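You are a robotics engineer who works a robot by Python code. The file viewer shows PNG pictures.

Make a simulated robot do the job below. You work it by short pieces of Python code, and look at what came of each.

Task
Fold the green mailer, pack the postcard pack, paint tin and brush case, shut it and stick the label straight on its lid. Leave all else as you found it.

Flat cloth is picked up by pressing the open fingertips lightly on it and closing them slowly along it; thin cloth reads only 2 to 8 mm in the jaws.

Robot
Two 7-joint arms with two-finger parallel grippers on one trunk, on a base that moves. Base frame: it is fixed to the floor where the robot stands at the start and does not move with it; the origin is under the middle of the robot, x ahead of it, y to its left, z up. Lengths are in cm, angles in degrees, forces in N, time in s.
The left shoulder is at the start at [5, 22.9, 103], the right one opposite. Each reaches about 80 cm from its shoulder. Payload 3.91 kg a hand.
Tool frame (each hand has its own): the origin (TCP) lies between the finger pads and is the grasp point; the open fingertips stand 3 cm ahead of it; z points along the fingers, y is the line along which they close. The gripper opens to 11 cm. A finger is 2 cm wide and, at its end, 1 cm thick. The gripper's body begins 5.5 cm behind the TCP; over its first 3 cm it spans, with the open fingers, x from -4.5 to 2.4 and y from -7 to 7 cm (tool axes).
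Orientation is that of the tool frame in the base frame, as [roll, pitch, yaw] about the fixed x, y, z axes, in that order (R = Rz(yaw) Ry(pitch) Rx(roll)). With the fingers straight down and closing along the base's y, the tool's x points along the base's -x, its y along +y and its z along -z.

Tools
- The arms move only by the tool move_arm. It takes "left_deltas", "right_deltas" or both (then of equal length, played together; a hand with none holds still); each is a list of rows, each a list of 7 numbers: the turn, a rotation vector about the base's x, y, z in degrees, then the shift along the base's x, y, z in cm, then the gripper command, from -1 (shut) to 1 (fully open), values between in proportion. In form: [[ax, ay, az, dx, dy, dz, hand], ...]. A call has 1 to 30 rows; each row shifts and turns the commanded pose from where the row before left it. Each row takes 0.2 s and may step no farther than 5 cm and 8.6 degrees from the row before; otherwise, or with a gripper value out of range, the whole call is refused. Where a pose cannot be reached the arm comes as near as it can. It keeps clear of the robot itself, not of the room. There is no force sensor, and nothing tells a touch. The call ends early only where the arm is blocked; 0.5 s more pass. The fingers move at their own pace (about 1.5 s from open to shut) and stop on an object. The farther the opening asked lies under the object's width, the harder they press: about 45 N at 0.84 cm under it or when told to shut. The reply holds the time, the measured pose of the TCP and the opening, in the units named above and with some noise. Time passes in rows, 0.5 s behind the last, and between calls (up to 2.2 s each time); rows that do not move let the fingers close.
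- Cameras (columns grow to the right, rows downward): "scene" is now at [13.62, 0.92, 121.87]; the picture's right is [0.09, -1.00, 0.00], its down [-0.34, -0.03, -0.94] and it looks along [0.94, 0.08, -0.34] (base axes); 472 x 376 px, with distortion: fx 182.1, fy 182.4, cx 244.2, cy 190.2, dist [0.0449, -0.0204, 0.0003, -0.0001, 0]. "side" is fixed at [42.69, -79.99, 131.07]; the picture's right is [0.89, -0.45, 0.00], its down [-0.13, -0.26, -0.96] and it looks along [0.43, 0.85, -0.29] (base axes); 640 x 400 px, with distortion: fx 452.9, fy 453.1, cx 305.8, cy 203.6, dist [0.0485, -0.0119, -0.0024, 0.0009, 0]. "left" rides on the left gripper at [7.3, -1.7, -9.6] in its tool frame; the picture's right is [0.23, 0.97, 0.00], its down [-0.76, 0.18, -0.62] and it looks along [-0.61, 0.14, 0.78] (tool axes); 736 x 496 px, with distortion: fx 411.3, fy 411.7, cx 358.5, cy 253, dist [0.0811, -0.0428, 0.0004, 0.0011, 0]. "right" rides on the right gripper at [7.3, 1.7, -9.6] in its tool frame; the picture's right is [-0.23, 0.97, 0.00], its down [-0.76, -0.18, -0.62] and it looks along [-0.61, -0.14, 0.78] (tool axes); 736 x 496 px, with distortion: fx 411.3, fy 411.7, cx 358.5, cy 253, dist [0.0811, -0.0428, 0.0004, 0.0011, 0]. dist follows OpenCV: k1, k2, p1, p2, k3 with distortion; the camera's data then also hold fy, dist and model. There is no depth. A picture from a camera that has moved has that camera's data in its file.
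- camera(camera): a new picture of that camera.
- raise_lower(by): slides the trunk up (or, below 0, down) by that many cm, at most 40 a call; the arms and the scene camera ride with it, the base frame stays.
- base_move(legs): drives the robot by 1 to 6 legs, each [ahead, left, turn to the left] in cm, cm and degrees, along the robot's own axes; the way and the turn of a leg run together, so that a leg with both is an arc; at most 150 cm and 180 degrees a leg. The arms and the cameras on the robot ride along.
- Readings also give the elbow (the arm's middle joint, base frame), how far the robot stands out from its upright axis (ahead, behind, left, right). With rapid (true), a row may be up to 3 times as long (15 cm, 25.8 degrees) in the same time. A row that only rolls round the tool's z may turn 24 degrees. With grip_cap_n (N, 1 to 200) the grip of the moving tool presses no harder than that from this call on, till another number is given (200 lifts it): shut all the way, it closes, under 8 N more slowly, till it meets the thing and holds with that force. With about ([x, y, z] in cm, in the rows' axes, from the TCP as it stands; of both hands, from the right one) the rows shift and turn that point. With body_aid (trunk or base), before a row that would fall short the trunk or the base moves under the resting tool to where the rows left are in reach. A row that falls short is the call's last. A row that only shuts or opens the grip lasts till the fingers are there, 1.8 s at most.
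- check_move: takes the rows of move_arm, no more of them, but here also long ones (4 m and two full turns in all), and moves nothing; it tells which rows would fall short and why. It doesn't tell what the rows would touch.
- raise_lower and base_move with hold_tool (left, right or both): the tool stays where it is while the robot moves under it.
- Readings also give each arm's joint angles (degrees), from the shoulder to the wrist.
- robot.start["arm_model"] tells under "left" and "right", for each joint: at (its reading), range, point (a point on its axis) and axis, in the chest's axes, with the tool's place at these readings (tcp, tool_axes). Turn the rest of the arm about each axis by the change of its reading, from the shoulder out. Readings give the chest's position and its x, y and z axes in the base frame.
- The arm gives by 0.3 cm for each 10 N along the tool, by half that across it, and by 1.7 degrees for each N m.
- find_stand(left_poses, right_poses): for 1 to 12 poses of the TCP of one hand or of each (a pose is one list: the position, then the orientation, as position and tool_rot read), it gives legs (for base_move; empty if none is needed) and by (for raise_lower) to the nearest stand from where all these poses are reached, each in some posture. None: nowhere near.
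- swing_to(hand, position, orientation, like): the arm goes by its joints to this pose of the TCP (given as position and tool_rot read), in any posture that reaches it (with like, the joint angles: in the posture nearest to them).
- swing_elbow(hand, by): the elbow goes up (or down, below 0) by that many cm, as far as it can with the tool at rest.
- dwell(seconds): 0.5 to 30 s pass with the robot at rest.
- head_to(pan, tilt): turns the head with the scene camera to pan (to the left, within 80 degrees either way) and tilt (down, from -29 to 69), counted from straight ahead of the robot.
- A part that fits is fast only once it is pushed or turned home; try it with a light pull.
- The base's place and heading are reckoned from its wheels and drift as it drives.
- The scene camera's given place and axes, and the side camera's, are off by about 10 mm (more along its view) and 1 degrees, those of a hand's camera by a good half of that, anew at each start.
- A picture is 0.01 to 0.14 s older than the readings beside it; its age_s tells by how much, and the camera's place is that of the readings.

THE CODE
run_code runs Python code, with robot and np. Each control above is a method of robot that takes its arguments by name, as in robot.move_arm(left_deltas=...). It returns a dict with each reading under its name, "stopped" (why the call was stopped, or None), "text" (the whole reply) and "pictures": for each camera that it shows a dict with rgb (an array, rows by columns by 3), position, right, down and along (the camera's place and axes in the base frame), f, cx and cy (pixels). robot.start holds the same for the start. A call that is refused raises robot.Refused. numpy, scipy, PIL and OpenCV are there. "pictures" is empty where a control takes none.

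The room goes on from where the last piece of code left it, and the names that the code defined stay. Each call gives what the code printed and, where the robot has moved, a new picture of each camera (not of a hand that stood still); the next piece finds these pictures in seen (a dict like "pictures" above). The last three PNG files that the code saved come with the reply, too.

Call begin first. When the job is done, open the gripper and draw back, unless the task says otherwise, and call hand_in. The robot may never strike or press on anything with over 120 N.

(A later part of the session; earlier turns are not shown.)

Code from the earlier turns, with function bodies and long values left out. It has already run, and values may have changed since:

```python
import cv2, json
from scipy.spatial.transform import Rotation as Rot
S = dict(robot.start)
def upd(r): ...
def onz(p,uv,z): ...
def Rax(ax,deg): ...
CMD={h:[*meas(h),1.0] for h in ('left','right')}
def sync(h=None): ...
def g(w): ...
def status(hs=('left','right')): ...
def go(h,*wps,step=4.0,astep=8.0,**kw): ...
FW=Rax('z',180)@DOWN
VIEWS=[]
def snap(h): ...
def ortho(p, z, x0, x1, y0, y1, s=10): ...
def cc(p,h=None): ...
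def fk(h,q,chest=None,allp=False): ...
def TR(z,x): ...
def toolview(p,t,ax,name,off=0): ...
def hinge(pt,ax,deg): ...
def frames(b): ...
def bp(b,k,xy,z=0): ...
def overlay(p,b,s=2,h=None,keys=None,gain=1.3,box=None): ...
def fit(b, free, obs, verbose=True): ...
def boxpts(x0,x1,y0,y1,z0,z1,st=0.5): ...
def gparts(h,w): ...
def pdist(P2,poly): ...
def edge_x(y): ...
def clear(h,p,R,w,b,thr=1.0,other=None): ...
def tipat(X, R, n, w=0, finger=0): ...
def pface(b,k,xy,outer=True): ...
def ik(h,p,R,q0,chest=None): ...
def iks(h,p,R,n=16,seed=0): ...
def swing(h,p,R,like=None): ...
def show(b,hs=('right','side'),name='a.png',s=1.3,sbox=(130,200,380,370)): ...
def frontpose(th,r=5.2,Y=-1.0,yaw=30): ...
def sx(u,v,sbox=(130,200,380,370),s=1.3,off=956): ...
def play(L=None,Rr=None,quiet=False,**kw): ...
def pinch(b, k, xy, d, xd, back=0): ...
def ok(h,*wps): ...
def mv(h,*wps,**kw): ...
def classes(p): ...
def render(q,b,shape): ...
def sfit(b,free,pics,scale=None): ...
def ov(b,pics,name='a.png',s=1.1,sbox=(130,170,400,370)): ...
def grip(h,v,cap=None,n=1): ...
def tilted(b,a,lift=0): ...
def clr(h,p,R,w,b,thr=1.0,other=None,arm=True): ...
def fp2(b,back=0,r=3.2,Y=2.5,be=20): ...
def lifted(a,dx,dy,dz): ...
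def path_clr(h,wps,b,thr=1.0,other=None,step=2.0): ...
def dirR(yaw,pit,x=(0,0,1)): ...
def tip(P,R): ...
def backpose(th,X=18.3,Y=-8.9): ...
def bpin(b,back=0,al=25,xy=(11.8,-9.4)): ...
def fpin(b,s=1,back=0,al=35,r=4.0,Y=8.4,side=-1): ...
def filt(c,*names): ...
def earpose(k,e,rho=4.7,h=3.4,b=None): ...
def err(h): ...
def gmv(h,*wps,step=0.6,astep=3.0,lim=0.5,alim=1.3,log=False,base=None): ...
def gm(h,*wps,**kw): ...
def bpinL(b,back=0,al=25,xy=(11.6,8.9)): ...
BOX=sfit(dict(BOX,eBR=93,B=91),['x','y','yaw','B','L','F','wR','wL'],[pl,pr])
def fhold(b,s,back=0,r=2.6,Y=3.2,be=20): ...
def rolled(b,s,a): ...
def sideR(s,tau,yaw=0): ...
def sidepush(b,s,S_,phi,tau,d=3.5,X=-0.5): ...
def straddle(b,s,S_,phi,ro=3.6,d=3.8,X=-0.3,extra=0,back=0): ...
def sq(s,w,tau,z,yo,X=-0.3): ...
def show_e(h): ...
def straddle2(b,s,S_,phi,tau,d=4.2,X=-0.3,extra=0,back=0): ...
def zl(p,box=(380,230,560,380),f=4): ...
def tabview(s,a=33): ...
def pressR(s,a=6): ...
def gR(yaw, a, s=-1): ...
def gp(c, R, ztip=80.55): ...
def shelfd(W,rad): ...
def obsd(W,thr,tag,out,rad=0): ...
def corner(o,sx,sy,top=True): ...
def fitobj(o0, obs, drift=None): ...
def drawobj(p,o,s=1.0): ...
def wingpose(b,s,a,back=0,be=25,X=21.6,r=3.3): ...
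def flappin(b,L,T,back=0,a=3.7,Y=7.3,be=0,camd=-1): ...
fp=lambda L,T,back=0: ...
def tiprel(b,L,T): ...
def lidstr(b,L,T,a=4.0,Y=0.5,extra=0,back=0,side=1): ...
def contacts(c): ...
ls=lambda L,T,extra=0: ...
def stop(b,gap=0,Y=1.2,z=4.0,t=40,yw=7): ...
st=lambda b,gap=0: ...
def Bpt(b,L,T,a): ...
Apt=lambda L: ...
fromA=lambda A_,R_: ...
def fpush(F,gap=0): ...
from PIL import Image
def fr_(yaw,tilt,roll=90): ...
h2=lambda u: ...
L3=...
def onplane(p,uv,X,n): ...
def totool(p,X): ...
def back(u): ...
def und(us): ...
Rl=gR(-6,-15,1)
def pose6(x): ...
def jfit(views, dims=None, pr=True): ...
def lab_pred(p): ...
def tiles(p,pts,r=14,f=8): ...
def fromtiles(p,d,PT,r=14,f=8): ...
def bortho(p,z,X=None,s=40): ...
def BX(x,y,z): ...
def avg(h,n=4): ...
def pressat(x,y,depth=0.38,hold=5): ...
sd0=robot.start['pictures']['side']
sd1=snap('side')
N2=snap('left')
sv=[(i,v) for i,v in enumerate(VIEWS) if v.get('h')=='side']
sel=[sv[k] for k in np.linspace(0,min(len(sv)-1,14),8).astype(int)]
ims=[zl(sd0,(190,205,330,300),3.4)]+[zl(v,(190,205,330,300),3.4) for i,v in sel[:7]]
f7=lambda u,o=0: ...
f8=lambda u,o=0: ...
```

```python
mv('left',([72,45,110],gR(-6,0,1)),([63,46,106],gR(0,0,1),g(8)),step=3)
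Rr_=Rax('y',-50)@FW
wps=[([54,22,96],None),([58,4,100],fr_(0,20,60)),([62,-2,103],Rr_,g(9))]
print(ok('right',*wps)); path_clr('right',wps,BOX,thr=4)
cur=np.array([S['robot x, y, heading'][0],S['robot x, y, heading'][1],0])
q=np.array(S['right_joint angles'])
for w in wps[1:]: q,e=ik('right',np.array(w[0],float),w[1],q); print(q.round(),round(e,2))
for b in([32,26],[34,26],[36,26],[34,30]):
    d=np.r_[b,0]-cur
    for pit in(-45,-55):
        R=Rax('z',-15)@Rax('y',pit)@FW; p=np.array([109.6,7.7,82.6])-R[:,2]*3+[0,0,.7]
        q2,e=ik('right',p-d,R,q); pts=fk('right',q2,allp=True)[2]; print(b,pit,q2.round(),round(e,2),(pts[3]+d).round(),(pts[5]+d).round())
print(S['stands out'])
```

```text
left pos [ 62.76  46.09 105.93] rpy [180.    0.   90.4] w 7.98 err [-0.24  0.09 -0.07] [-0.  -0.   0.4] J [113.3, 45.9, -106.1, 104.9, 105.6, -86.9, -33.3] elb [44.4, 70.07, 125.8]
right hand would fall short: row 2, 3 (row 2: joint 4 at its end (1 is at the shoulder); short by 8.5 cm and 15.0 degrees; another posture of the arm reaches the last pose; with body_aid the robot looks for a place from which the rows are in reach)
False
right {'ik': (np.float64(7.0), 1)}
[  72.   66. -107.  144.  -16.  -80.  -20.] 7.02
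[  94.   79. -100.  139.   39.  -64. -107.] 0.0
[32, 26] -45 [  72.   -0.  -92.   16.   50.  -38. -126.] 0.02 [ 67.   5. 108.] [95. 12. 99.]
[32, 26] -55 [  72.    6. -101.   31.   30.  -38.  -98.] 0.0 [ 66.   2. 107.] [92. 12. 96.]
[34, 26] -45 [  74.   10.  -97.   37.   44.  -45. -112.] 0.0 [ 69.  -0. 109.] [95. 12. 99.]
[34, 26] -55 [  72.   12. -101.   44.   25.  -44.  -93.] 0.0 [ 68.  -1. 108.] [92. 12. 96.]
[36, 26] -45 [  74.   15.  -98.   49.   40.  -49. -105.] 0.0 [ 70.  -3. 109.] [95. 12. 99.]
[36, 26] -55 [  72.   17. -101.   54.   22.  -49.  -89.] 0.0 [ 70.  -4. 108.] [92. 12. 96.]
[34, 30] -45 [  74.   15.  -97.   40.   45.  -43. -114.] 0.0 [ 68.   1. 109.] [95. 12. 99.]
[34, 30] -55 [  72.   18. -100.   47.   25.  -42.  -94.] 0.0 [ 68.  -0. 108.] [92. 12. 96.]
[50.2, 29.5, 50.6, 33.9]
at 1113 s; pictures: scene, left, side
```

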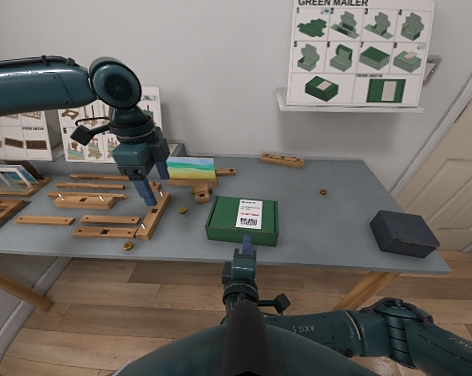

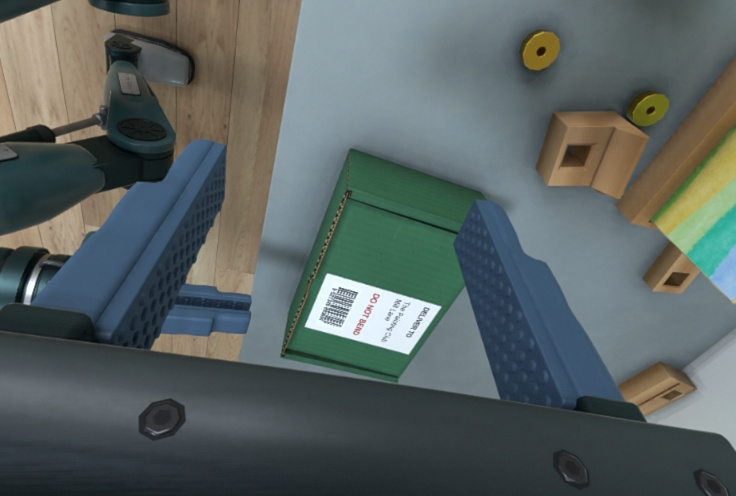

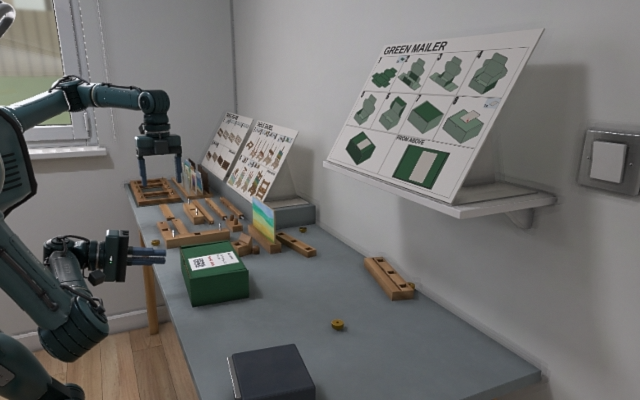

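```python
wps=[([56,23,97],None),([64,14,99],fr_(-3,15,80)),([69,4,98],fr_(0,30,40)),([68,0,96],Rr_,g(9))]
path_clr('right',wps,BOX,thr=4)
mv('right',*wps,step=3)
print(S['stands out'])
```

```text
right {}
right pos [68.01 -0.13 95.98] rpy [179.7 -50.2   0.1] w 8.99 err [ 0.01 -0.13 -0.02] [-0.19 -0.2  -0.13] J [57.0, 65.2, -71.3, 124.6, 26.5, -64.4, -110.7] elb [35.71, -24.25, 109.81]
[52.9, 29.5, 50.5, 56.8]
at 1117 s; pictures: scene, right, side
```

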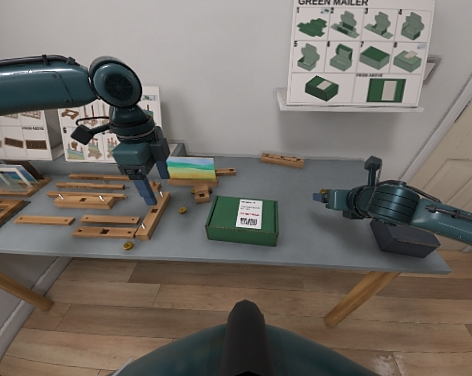

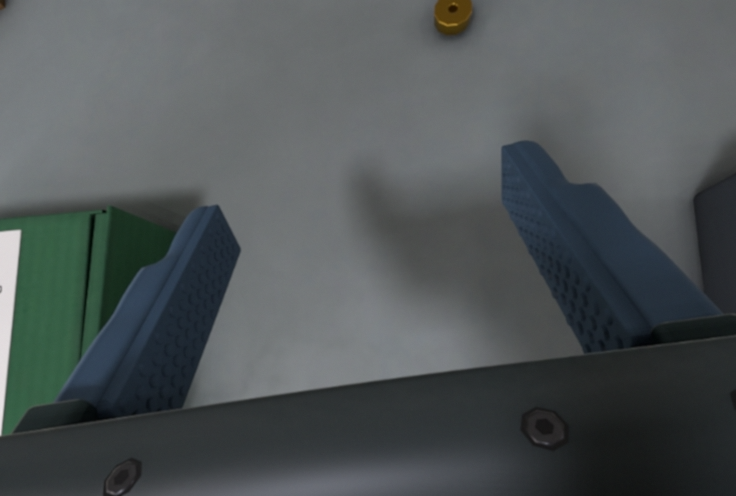

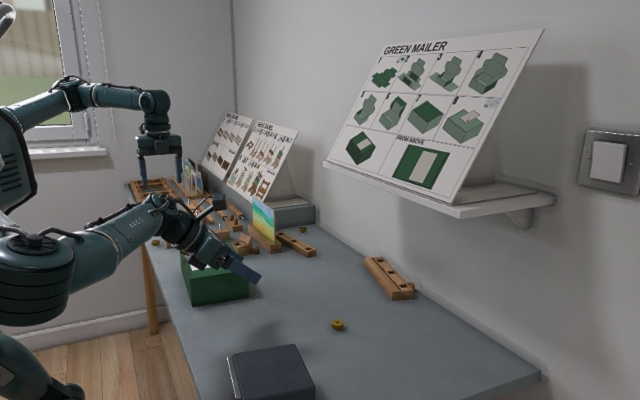

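```python
r=upd(robot.base_move(legs=[[11.3,0,0]])); print(r['stopped'],S['robot x, y, heading']); sync(); status()
s_=snap('side'); Image.fromarray(zl(s_,(0,100,320,400),4)).save('a.png')
r=upd(robot.head_to(pan=0,tilt=66)); ps=snap('scene'); Image.fromarray(cv2.resize(ps['rgb'],None,fx=3,fy=3,interpolation=cv2.INTER_CUBIC)).save('b.png')
```

```text
None [28.93, 26.2, -0.2]
left pos [ 74.14  45.85 105.83] rpy [-180.     0.    90.2] w 7.98 err [0. 0. 0.] [0. 0. 0.] J [113.3, 45.7, -106.1, 104.7, 105.8, -87.0, -33.4] elb [55.76, 69.87, 125.9]
right pos [79.37 -0.02 95.91] rpy [-179.9  -50.    -0.2] w 8.99 err [0. 0. 0.] [0. 0. 0.] J [57.0, 65.3, -71.2, 124.7, 26.7, -64.3, -110.6] elb [46.88, -24.2, 109.84]
at 1120 s; pictures: scene, right, left, side, a.png, b.png
```

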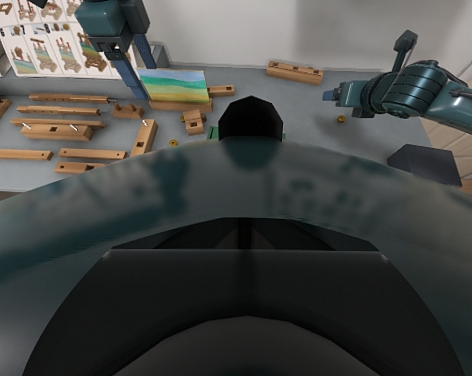

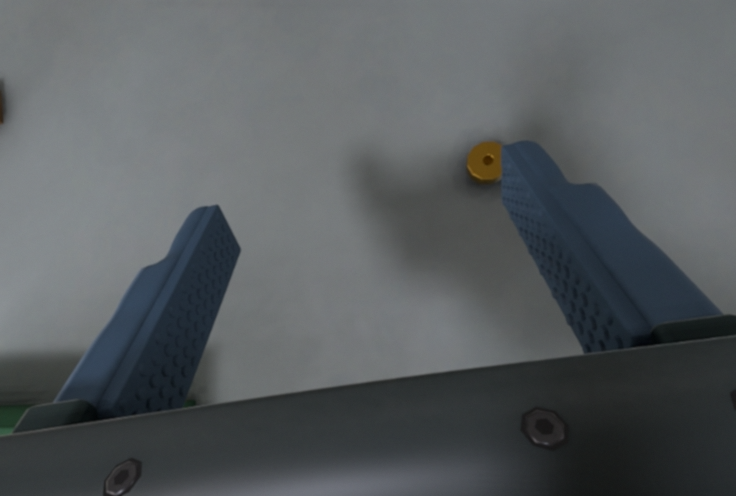

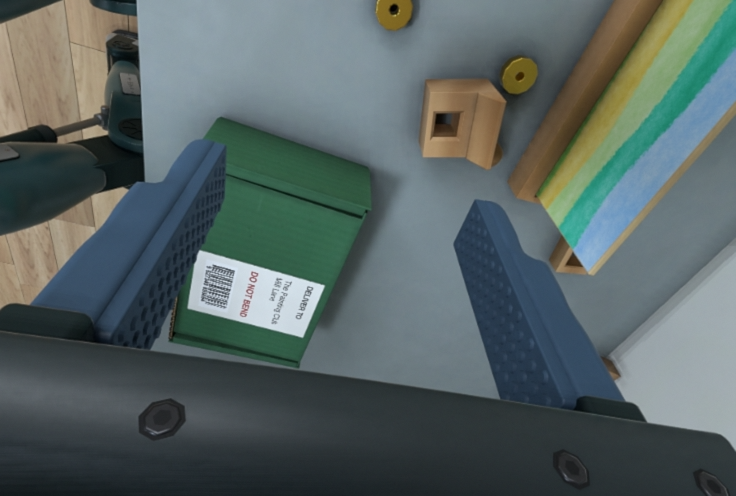

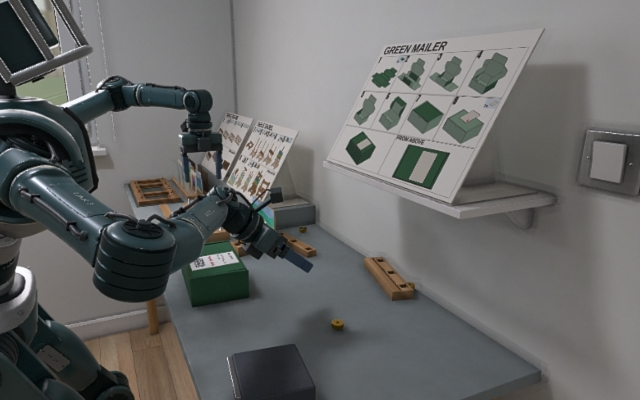

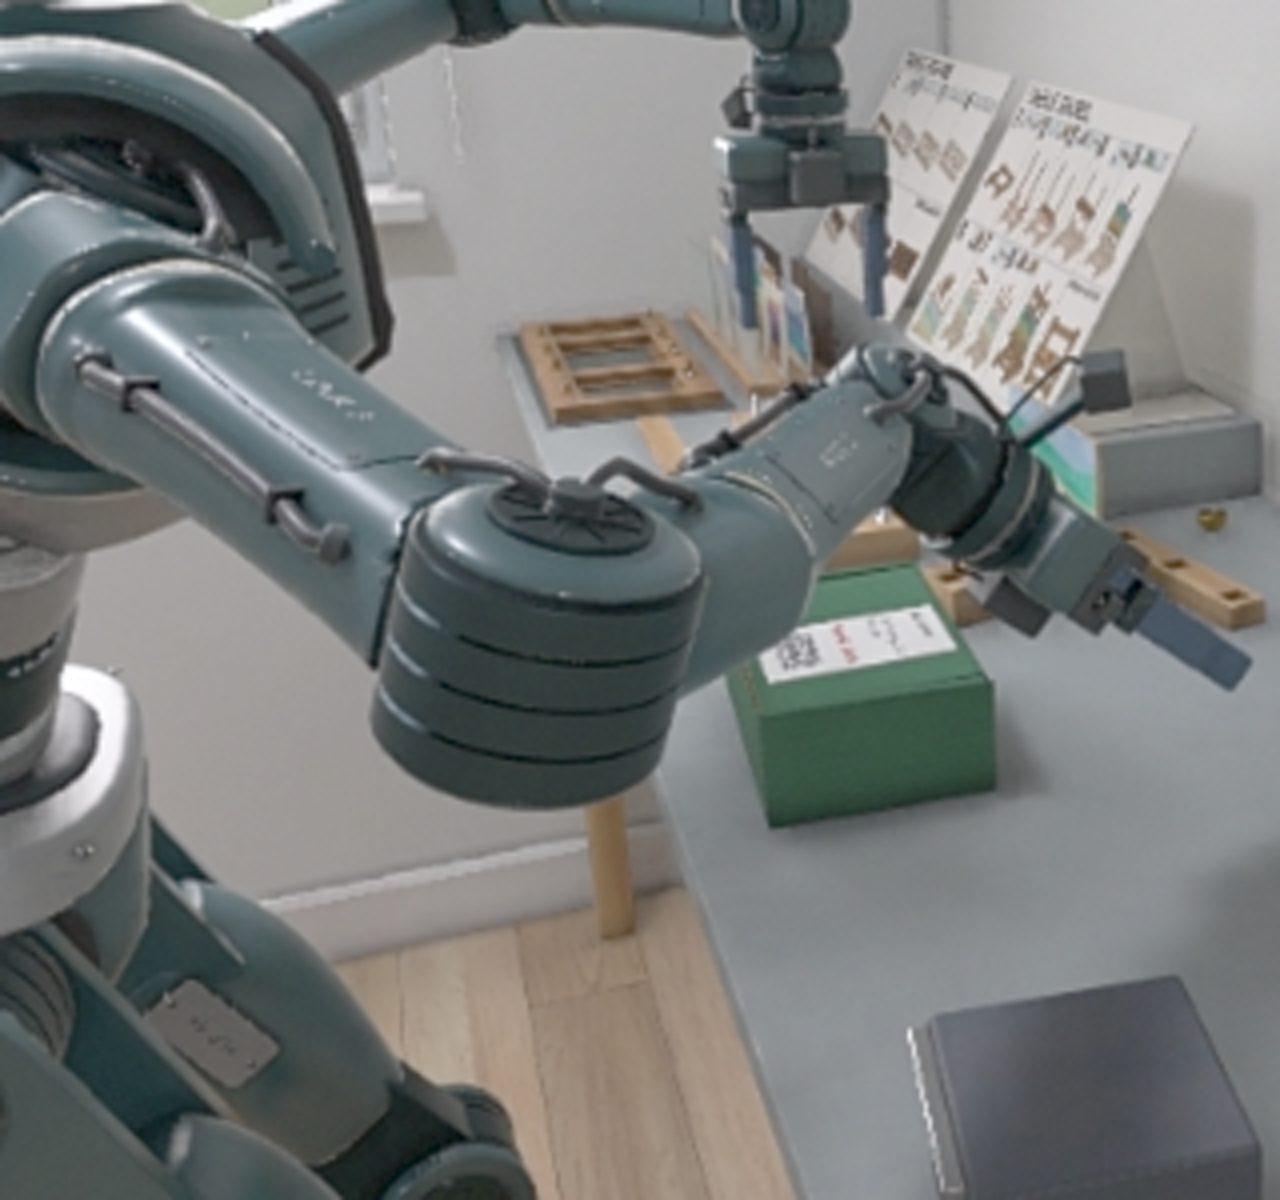

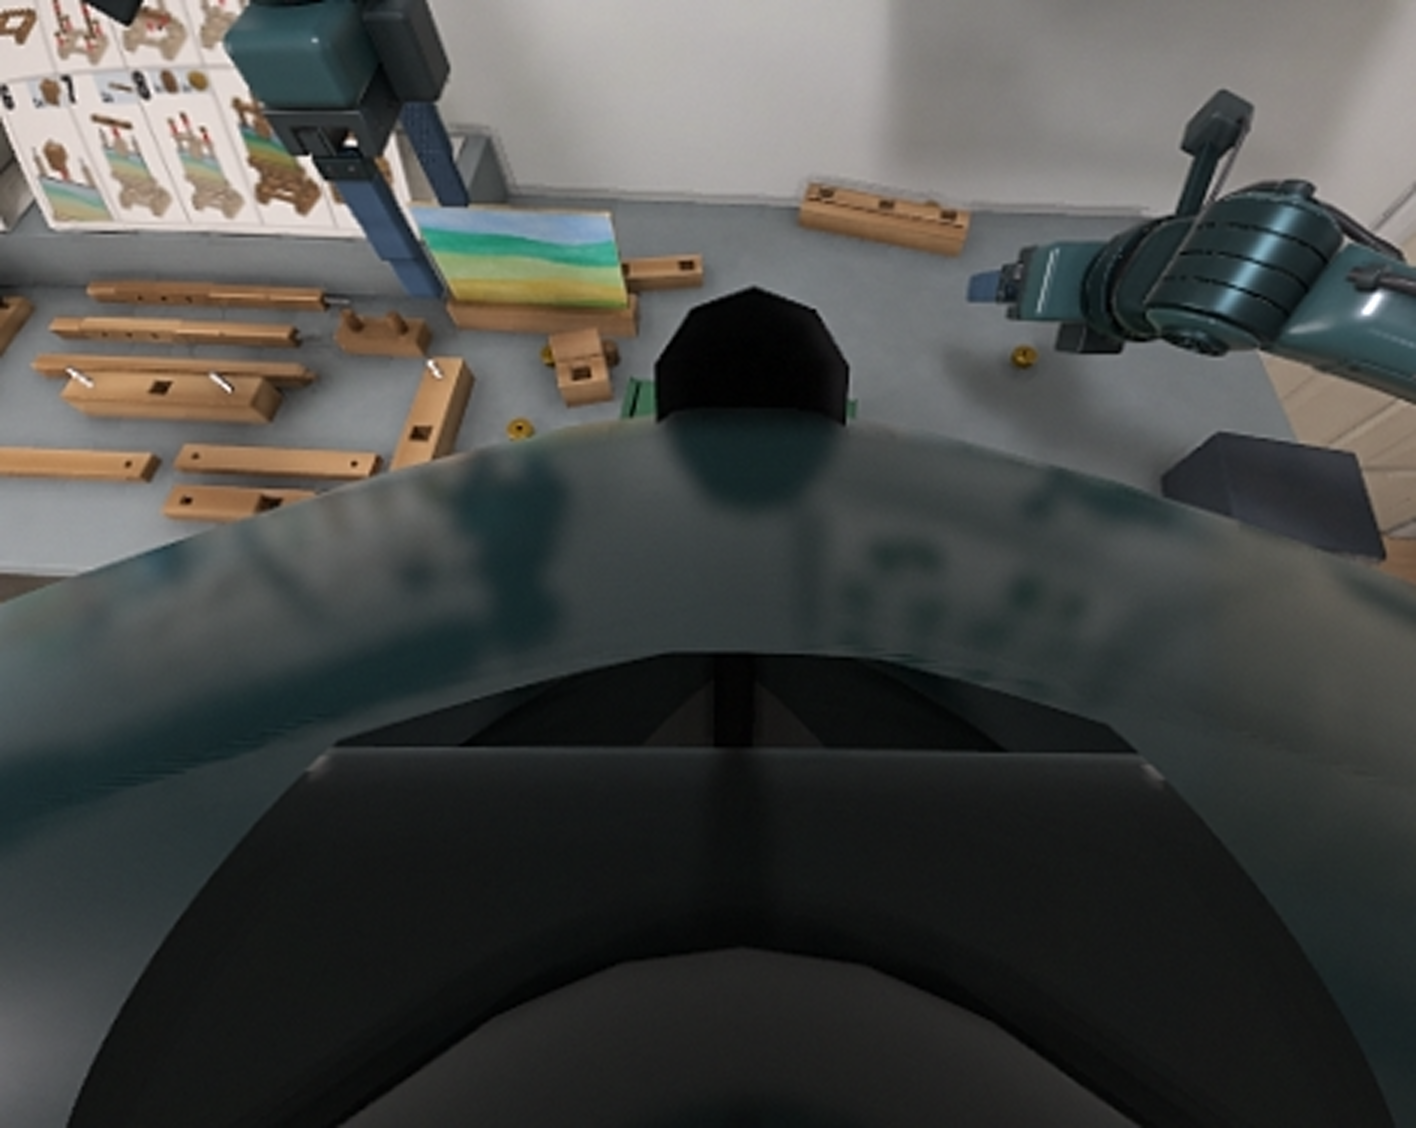

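```python
for u in[(140,740),(180,850),(230,890),(300,940),(350,1010),(400,1060),(470,1090)]:
    px=np.array(u)/4+[0,100]; print(u,[onplane(cc(s_),px,[0,y,0],np.array([0,1.,0])).round(0).tolist() for y in(26,36,42)])
Image.fromarray(np.rot90(zl(L3,(400,0,736,400),3),-1).copy()).save('a.png')
print(onplane(cc(L3),(563,200),[57,-25,0],np.array([1,0,0.])),onplane(cc(L3),(625,200),[57,-25,0],np.array([1,0,0.])))
```

```text
(140, 740) [[32.0, 26.0, 88.0], [31.0, 36.0, 84.0], [30.0, 42.0, 81.0]]
(180, 850) [[33.0, 26.0, 81.0], [32.0, 36.0, 76.0], [31.0, 42.0, 74.0]]
(230, 890) [[35.0, 26.0, 78.0], [34.0, 36.0, 73.0], [33.0, 42.0, 70.0]]
(300, 940) [[38.0, 26.0, 74.0], [37.0, 36.0, 69.0], [37.0, 42.0, 66.0]]
(350, 1010) [[40.0, 26.0, 69.0], [39.0, 36.0, 63.0], [39.0, 42.0, 60.0]]
(400, 1060) [[42.0, 26.0, 65.0], [42.0, 36.0, 59.0], [42.0, 42.0, 55.0]]
(470, 1090) [[45.0, 26.0, 62.0], [46.0, 36.0, 55.0], [46.0, 42.0, 51.0]]
[ 57.   -17.47  79.25] [ 57.   -16.94  76.8 ]
at 1120 s; pictures: a.png
```

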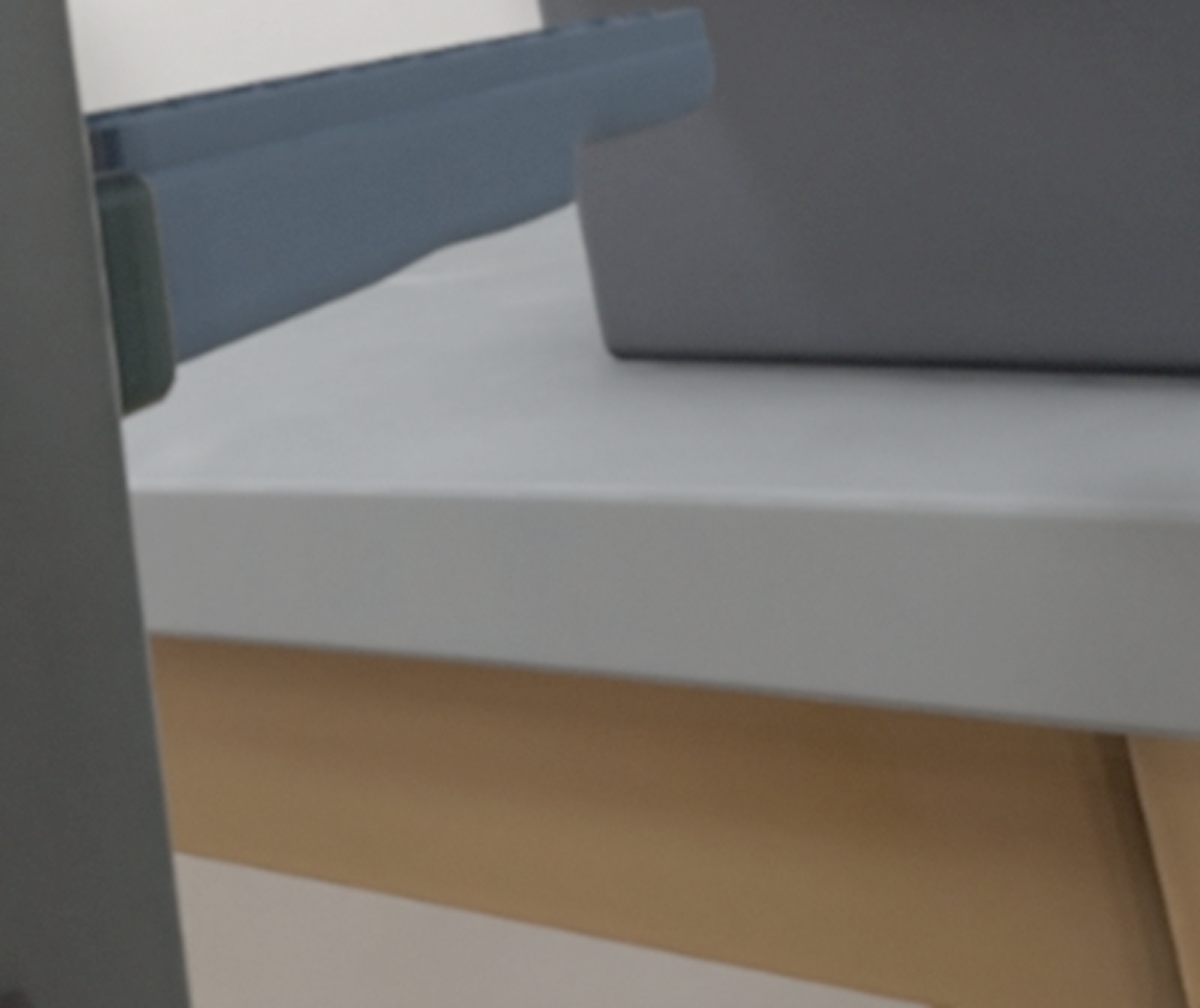

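```python
r=upd(robot.base_move(legs=[[7,0,0]])); print(r['stopped'],S['robot x, y, heading']); sync(); status()
r=upd(robot.head_to(pan=-10,tilt=38))
Rr2=Rax('z',-8)@Rax('y',-60)@FW
def top_under(h,p,R,w=9):
    W=np.concatenate(list(gparts(h,w).values()))@R.T+np.array(p); m=W[:,0]>90
    return (W[m,2].max().round(1) if m.any() else None), W[:,0].max().round(1), W[:,2].min().round(1)
for p in([90,4,92],[99,6,90]): print(top_under('right',p,Rr2))
mv('right',([90,4,92],Rr2),step=2.5); Q1=snap('right')
mv('right',([100,7,90],Rr2),step=2); Q2=snap('right')
Image.fromarray(cv2.resize(Q2['rgb'],None,fx=2,fy=2,interpolation=cv2.INTER_CUBIC)).save('a.png')
Image.fromarray(ortho(cc(Q2),82.6,98,120,-10,24,40)).save('b.png')
```

```text
None [36.62, 26.0, -0.2]
left pos [ 81.16  45.71 105.86] rpy [-179.9    0.    90.2] w 7.98 err [0. 0. 0.] [0. 0. 0.] J [113.3, 45.7, -106.1, 104.7, 105.8, -87.0, -33.4] elb [62.68, 69.83, 125.67]
right pos [86.39 -0.16 96.03] rpy [-179.9  -49.9   -0.4] w 8.99 err [0. 0. 0.] [0. 0. 0.] J [57.0, 65.3, -71.2, 124.7, 26.7, -64.3, -110.6] elb [54.25, -24.09, 110.07]
(np.float64(93.7), np.float64(93.9), np.float64(89.6))
(np.float64(104.5), np.float64(102.9), np.float64(87.6))
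right pos [89.76  4.08 92.13] rpy [179.8 -60.4  -7.8] w 8.99 err [-0.24  0.08  0.13] [-0.15 -0.38  0.03] J [50.6, 50.2, -74.2, 115.6, 1.6, -71.5, -97.0] elb [58.06, -19.53, 104.26]
right pos [99.86  7.01 90.12] rpy [179.7 -60.3  -7.7] w 8.99 err [-0.14  0.01  0.12] [-0.19 -0.28  0.04] J [56.1, 34.8, -74.1, 89.6, 4.0, -61.5, -101.6] elb [63.56, -12.95, 102.99]
at 1126 s; pictures: scene, right, left, side, a.png, b.png
```

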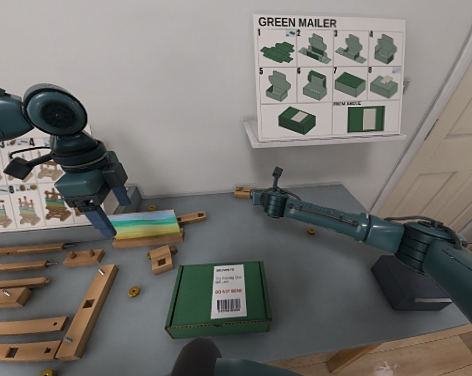

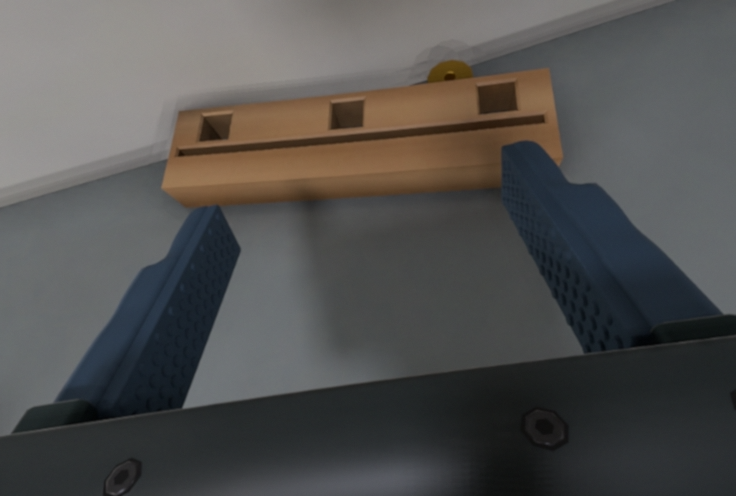

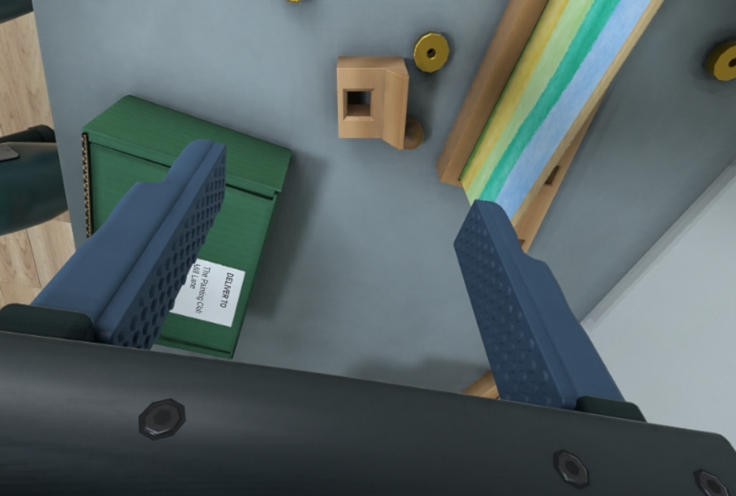

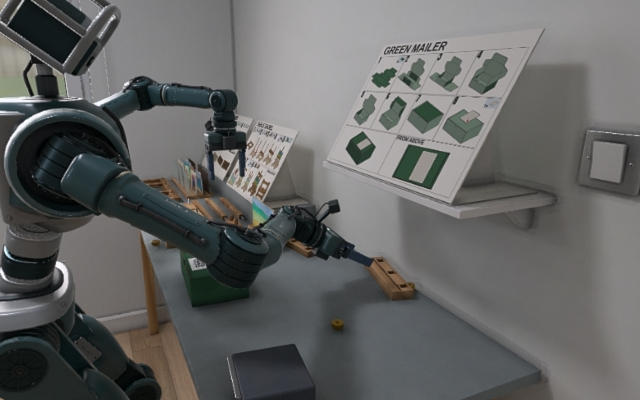

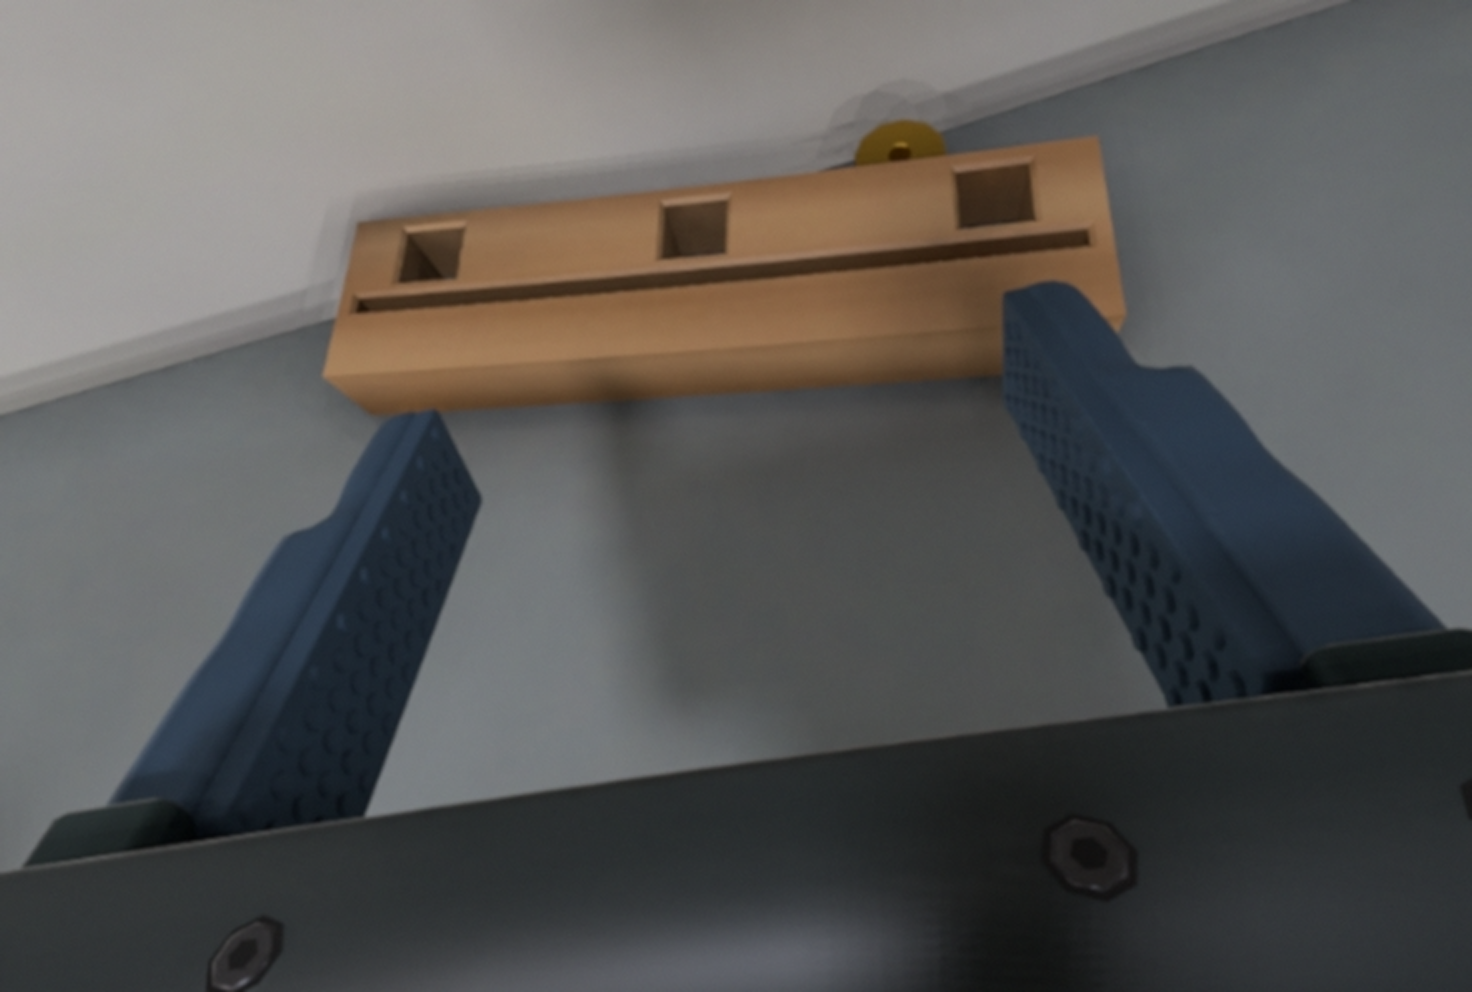

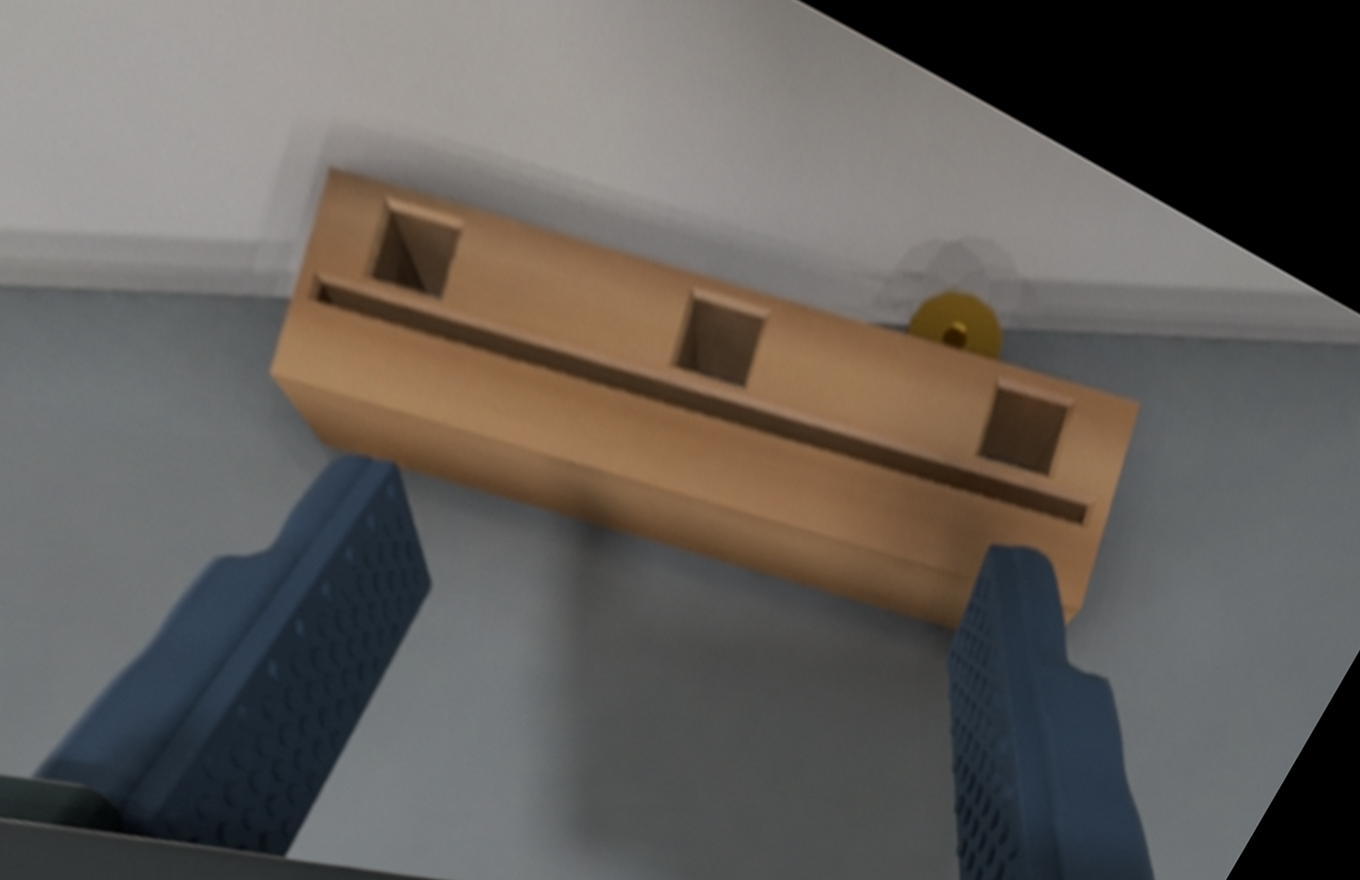

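```python
RC=np.array([110.3,6.35,0]); ry=-16.1
Rd=Rax('z',ry)@Rax('y',-48)@FW
Xc=RC+Rax('z',ry)@[0.9,0,82.45]
pd_=Xc-Rd@[-1.05,0,3]; print(pd_,top_under('right',pd_+[0,0,3],Rd))
mv('right',(pd_+[-3,0,3.5],Rd),step=1.5)
gm('right',(pd_+[0,0,1.2],Rd),step=0.8)
Q3=snap('right')
e0,a0=err('right'); print(e0,a0)
for i in range(9):
    go('right',(CMD['right'][0]+[0,0,-0.3 if i<2 else -0.15],None),quiet=True)
    e,a=err('right'); print(round(CMD['right'][0][2]-pd_[2],2),e,a)
    if e[2]>0.25 or np.linalg.norm(a)>1.1: break
Q4=snap('right')
Image.fromarray(cv2.resize(Q4['rgb'],None,fx=2,fy=2,interpolation=cv2.INTER_CUBIC)).save('a.png')
```

```text
[109.7    6.52  85.24] (np.float64(106.7), np.float64(114.1), np.float64(85.4))
right pos [106.47   6.6   88.84] rpy [179.9 -48.3 -15.8] w 8.99 err [-0.23  0.08  0.1 ] [-0.15 -0.27  0.23] J [63.7, 21.0, -71.7, 61.9, 21.0, -60.4, -112.7] elb [68.38, -6.33, 105.01]
guarded ok, max dev [0.24 0.49]
[-0.06  0.12  0.11] [-0.24 -0.35  0.25]
0.9 [-0.02 -0.04  0.13] [-0.24 -0.35  0.25]
0.6 [-0.1  -0.04  0.04] [-0.24 -0.35  0.25]
0.45 [-0.04 -0.02  0.16] [-0.24 -0.35  0.25]
0.3 [-0.21 -0.11  0.09] [-0.24 -0.35  0.25]
0.15 [-0.13 -0.03  0.03] [-0.24 -0.35  0.25]
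0.0 [-0.18 -0.15  0.12] [-0.24 -0.35  0.25]
-0.15 [-0.04 -0.    0.13] [-0.24 -0.35  0.25]
-0.3 [-0.03  0.02  0.26] [-0.08 -0.29  0.3 ]
at 1135 s; pictures: scene, right, side, a.png
```

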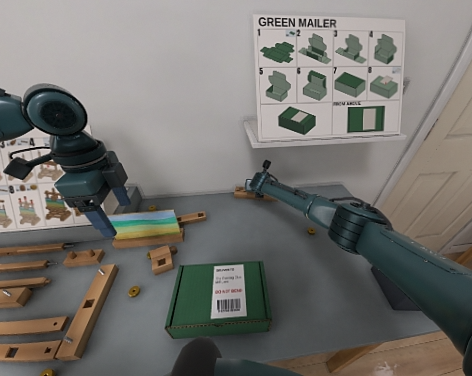

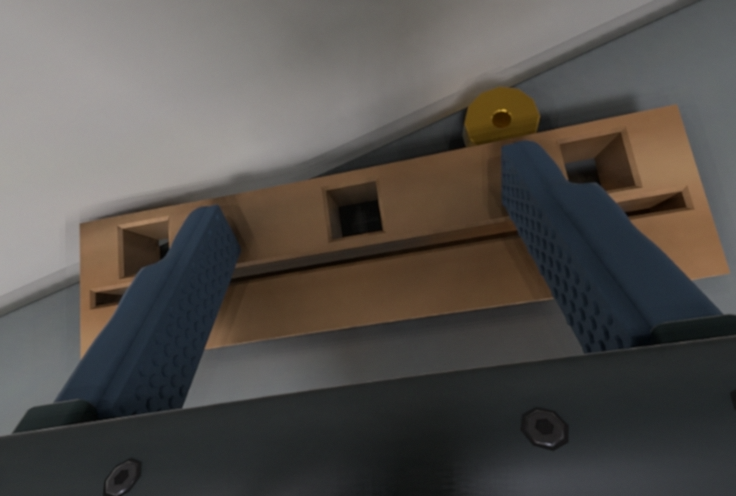

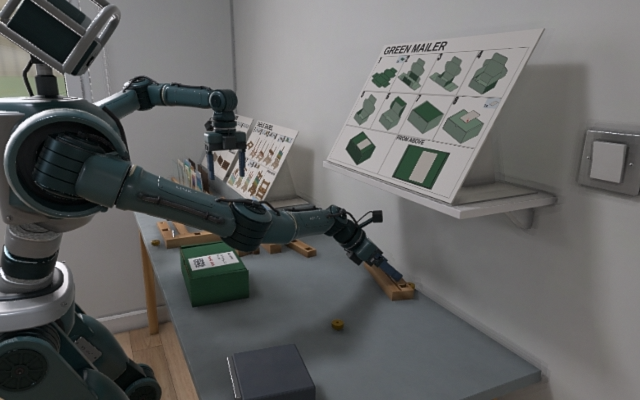

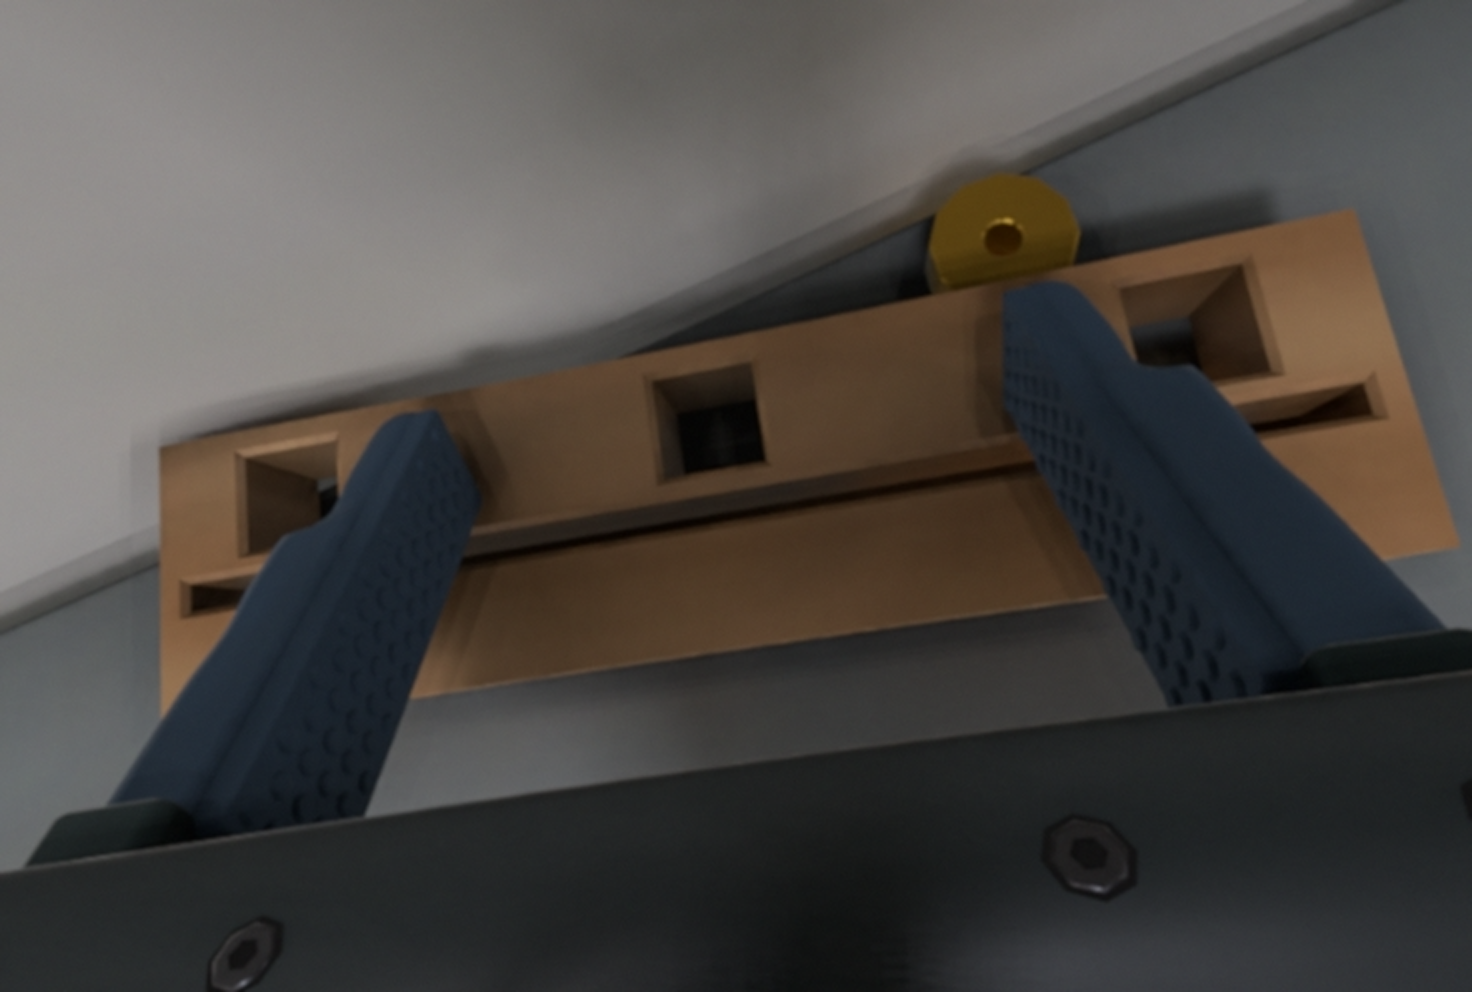

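```python
go('right',(CMD['right'][0]+[0,0,-0.15],None),quiet=True); print(err('right'))
pS,RS=CMD['right'][0].copy(),CMD['right'][1].copy(); Hc=RC+Rax('z',ry)@[1.35,0,0]
def dragpose(s):
    Rz=Rax('z',13.3*s); return Hc+np.array([-4.25,0.1,0])*s+Rz@(pS-Hc),Rz@RS
gm('right',dragpose(0.35),step=0.3,log=True,lim=0.8,alim=1.5)
Q5=snap('right')
Image.fromarray(np.hstack([Q4['rgb'],Q5['rgb']])).save('a.png')
```

```text
(array([-0.01,  0.04,  0.4 ]), array([-0.16, -0.58,  0.3 ]))
0 [109.44   6.5   84.79] [-0.09 -0.05  0.31] [-0.11 -0.39  0.02]
1 [109.19   6.48  84.79] [-0.08  0.1   0.34] [-0.43 -0.61 -0.05]
2 [108.93   6.46  84.79] [-0.05  0.09  0.29] [ 0.01 -0.52  0.12]
3 [108.68   6.44  84.79] [-0.    0.06  0.26] [-0.26 -0.25 -0.23]
4 [108.43   6.42  84.79] [ 0.05 -0.1   0.28] [-0.26 -0.25  0.2 ]
5 [108.17   6.4   84.79] [-0.01  0.12  0.25] [-0.49 -0.41  0.4 ]
guarded ok, max dev [0.36 0.75]
at 1139 s; pictures: scene, right, side, a.png
```

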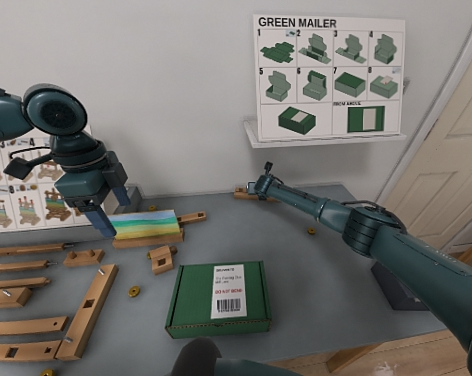

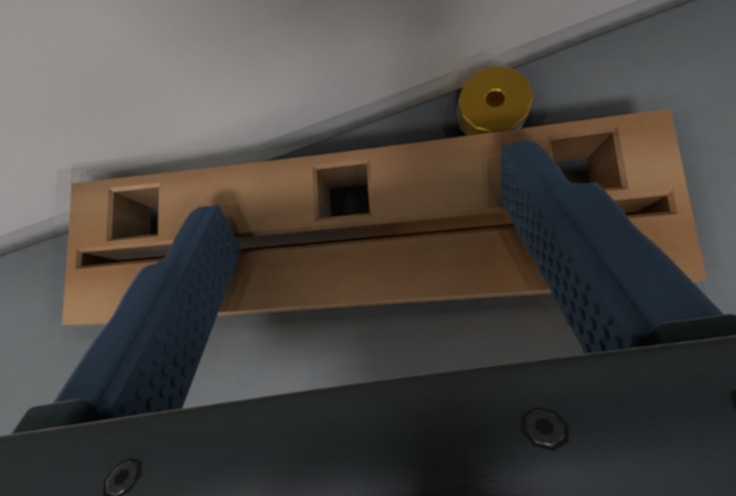

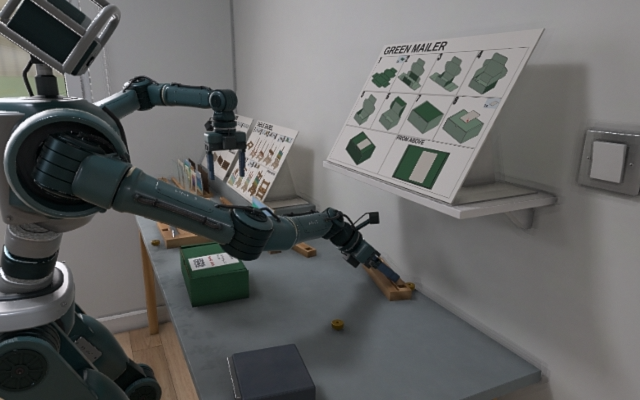

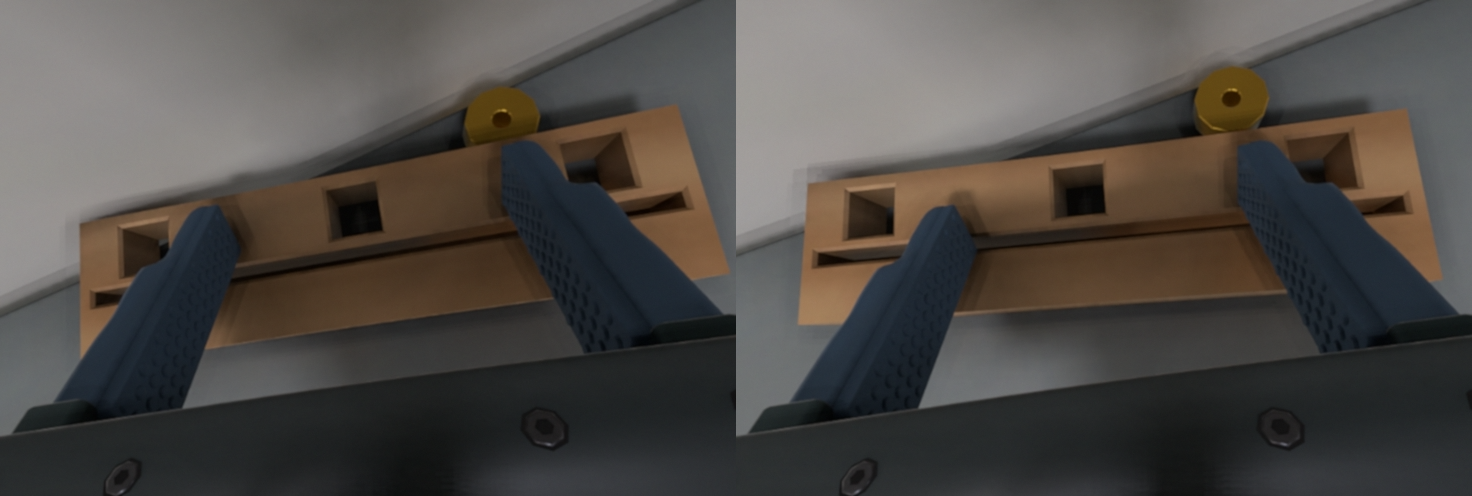

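```python
def railpose(p,bl,br,z=82.3):
    A=onz(cc(p),bl,z);B=onz(cc(p),br,z); d=A-B; yaw=np.degrees(np.arctan2(-d[0],d[1])); H=(A+B)/2-Rax('z',yaw)[:,0]*1.3
    print('len',np.linalg.norm(d).round(2),'hole',H.round(2),'yaw',round(yaw,1)); return H,yaw
H4,y4=railpose(Q4,(80,223),(678,105)); H5,y5=railpose(Q5,(71,183),(673,110))
HT=H4+[-4.25,0.1,0]; yT=y4+13.3; print('target',HT,yT)
def dragto(H,yaw,s,roll=0,dz=0):
    p,R=CMD['right'][0].copy(),CMD['right'][1].copy()
    if roll or dz:
        c=p+R@[-1.05,0,3]; Rx=Rot.from_rotvec(Rax('z',yaw)[:,0]*roll,degrees=True).as_matrix(); p=c+Rx@(p-c)+[0,0,dz]; R=Rx@R
        go('right',(p,R),quiet=True); print(err('right'))
    Rz=Rax('z',(yT-yaw)*s); d=(HT-H)*s; d[2]=0
    gm('right',(H+d+Rz@(p-H),Rz@R),step=0.3,astep=1.2,log=True,lim=0.8,alim=1.8)
dragto(H5,y5,0.4,roll=-1.0,dz=-0.05)
Q6=snap('right')
```

```text
len 21.58 hole [111.77   5.93  82.3 ] yaw -16.3
len 21.85 hole [111.43   6.18  82.3 ] yaw -16.5
target [107.52   6.03  82.3 ] -3.0283868303166166
(array([-0.02,  0.03,  0.27]), array([-0.16, -0.48,  0.16]))
0 [107.92   6.39  84.74] [0.07 0.12 0.35] [-0.14 -0.38 -0.24]
1 [107.66   6.33  84.74] [-0.    0.08  0.25] [-0.05 -0.7  -0.09]
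2 [107.4    6.27  84.74] [-0.01  0.01  0.19] [-0.08 -0.49  0.04]
3 [107.14   6.21  84.74] [-0.05  0.    0.28] [-0.08 -0.59  0.04]
4 [106.87   6.14  84.74] [-0.04  0.06  0.29] [ 0.02 -0.4   0.02]
5 [106.61   6.08  84.74] [-0.01 -0.04  0.37] [ 0.06 -0.71  0.09]
guarded ok, max dev [0.38 0.71]
at 1142 s; pictures: scene, right, side
```

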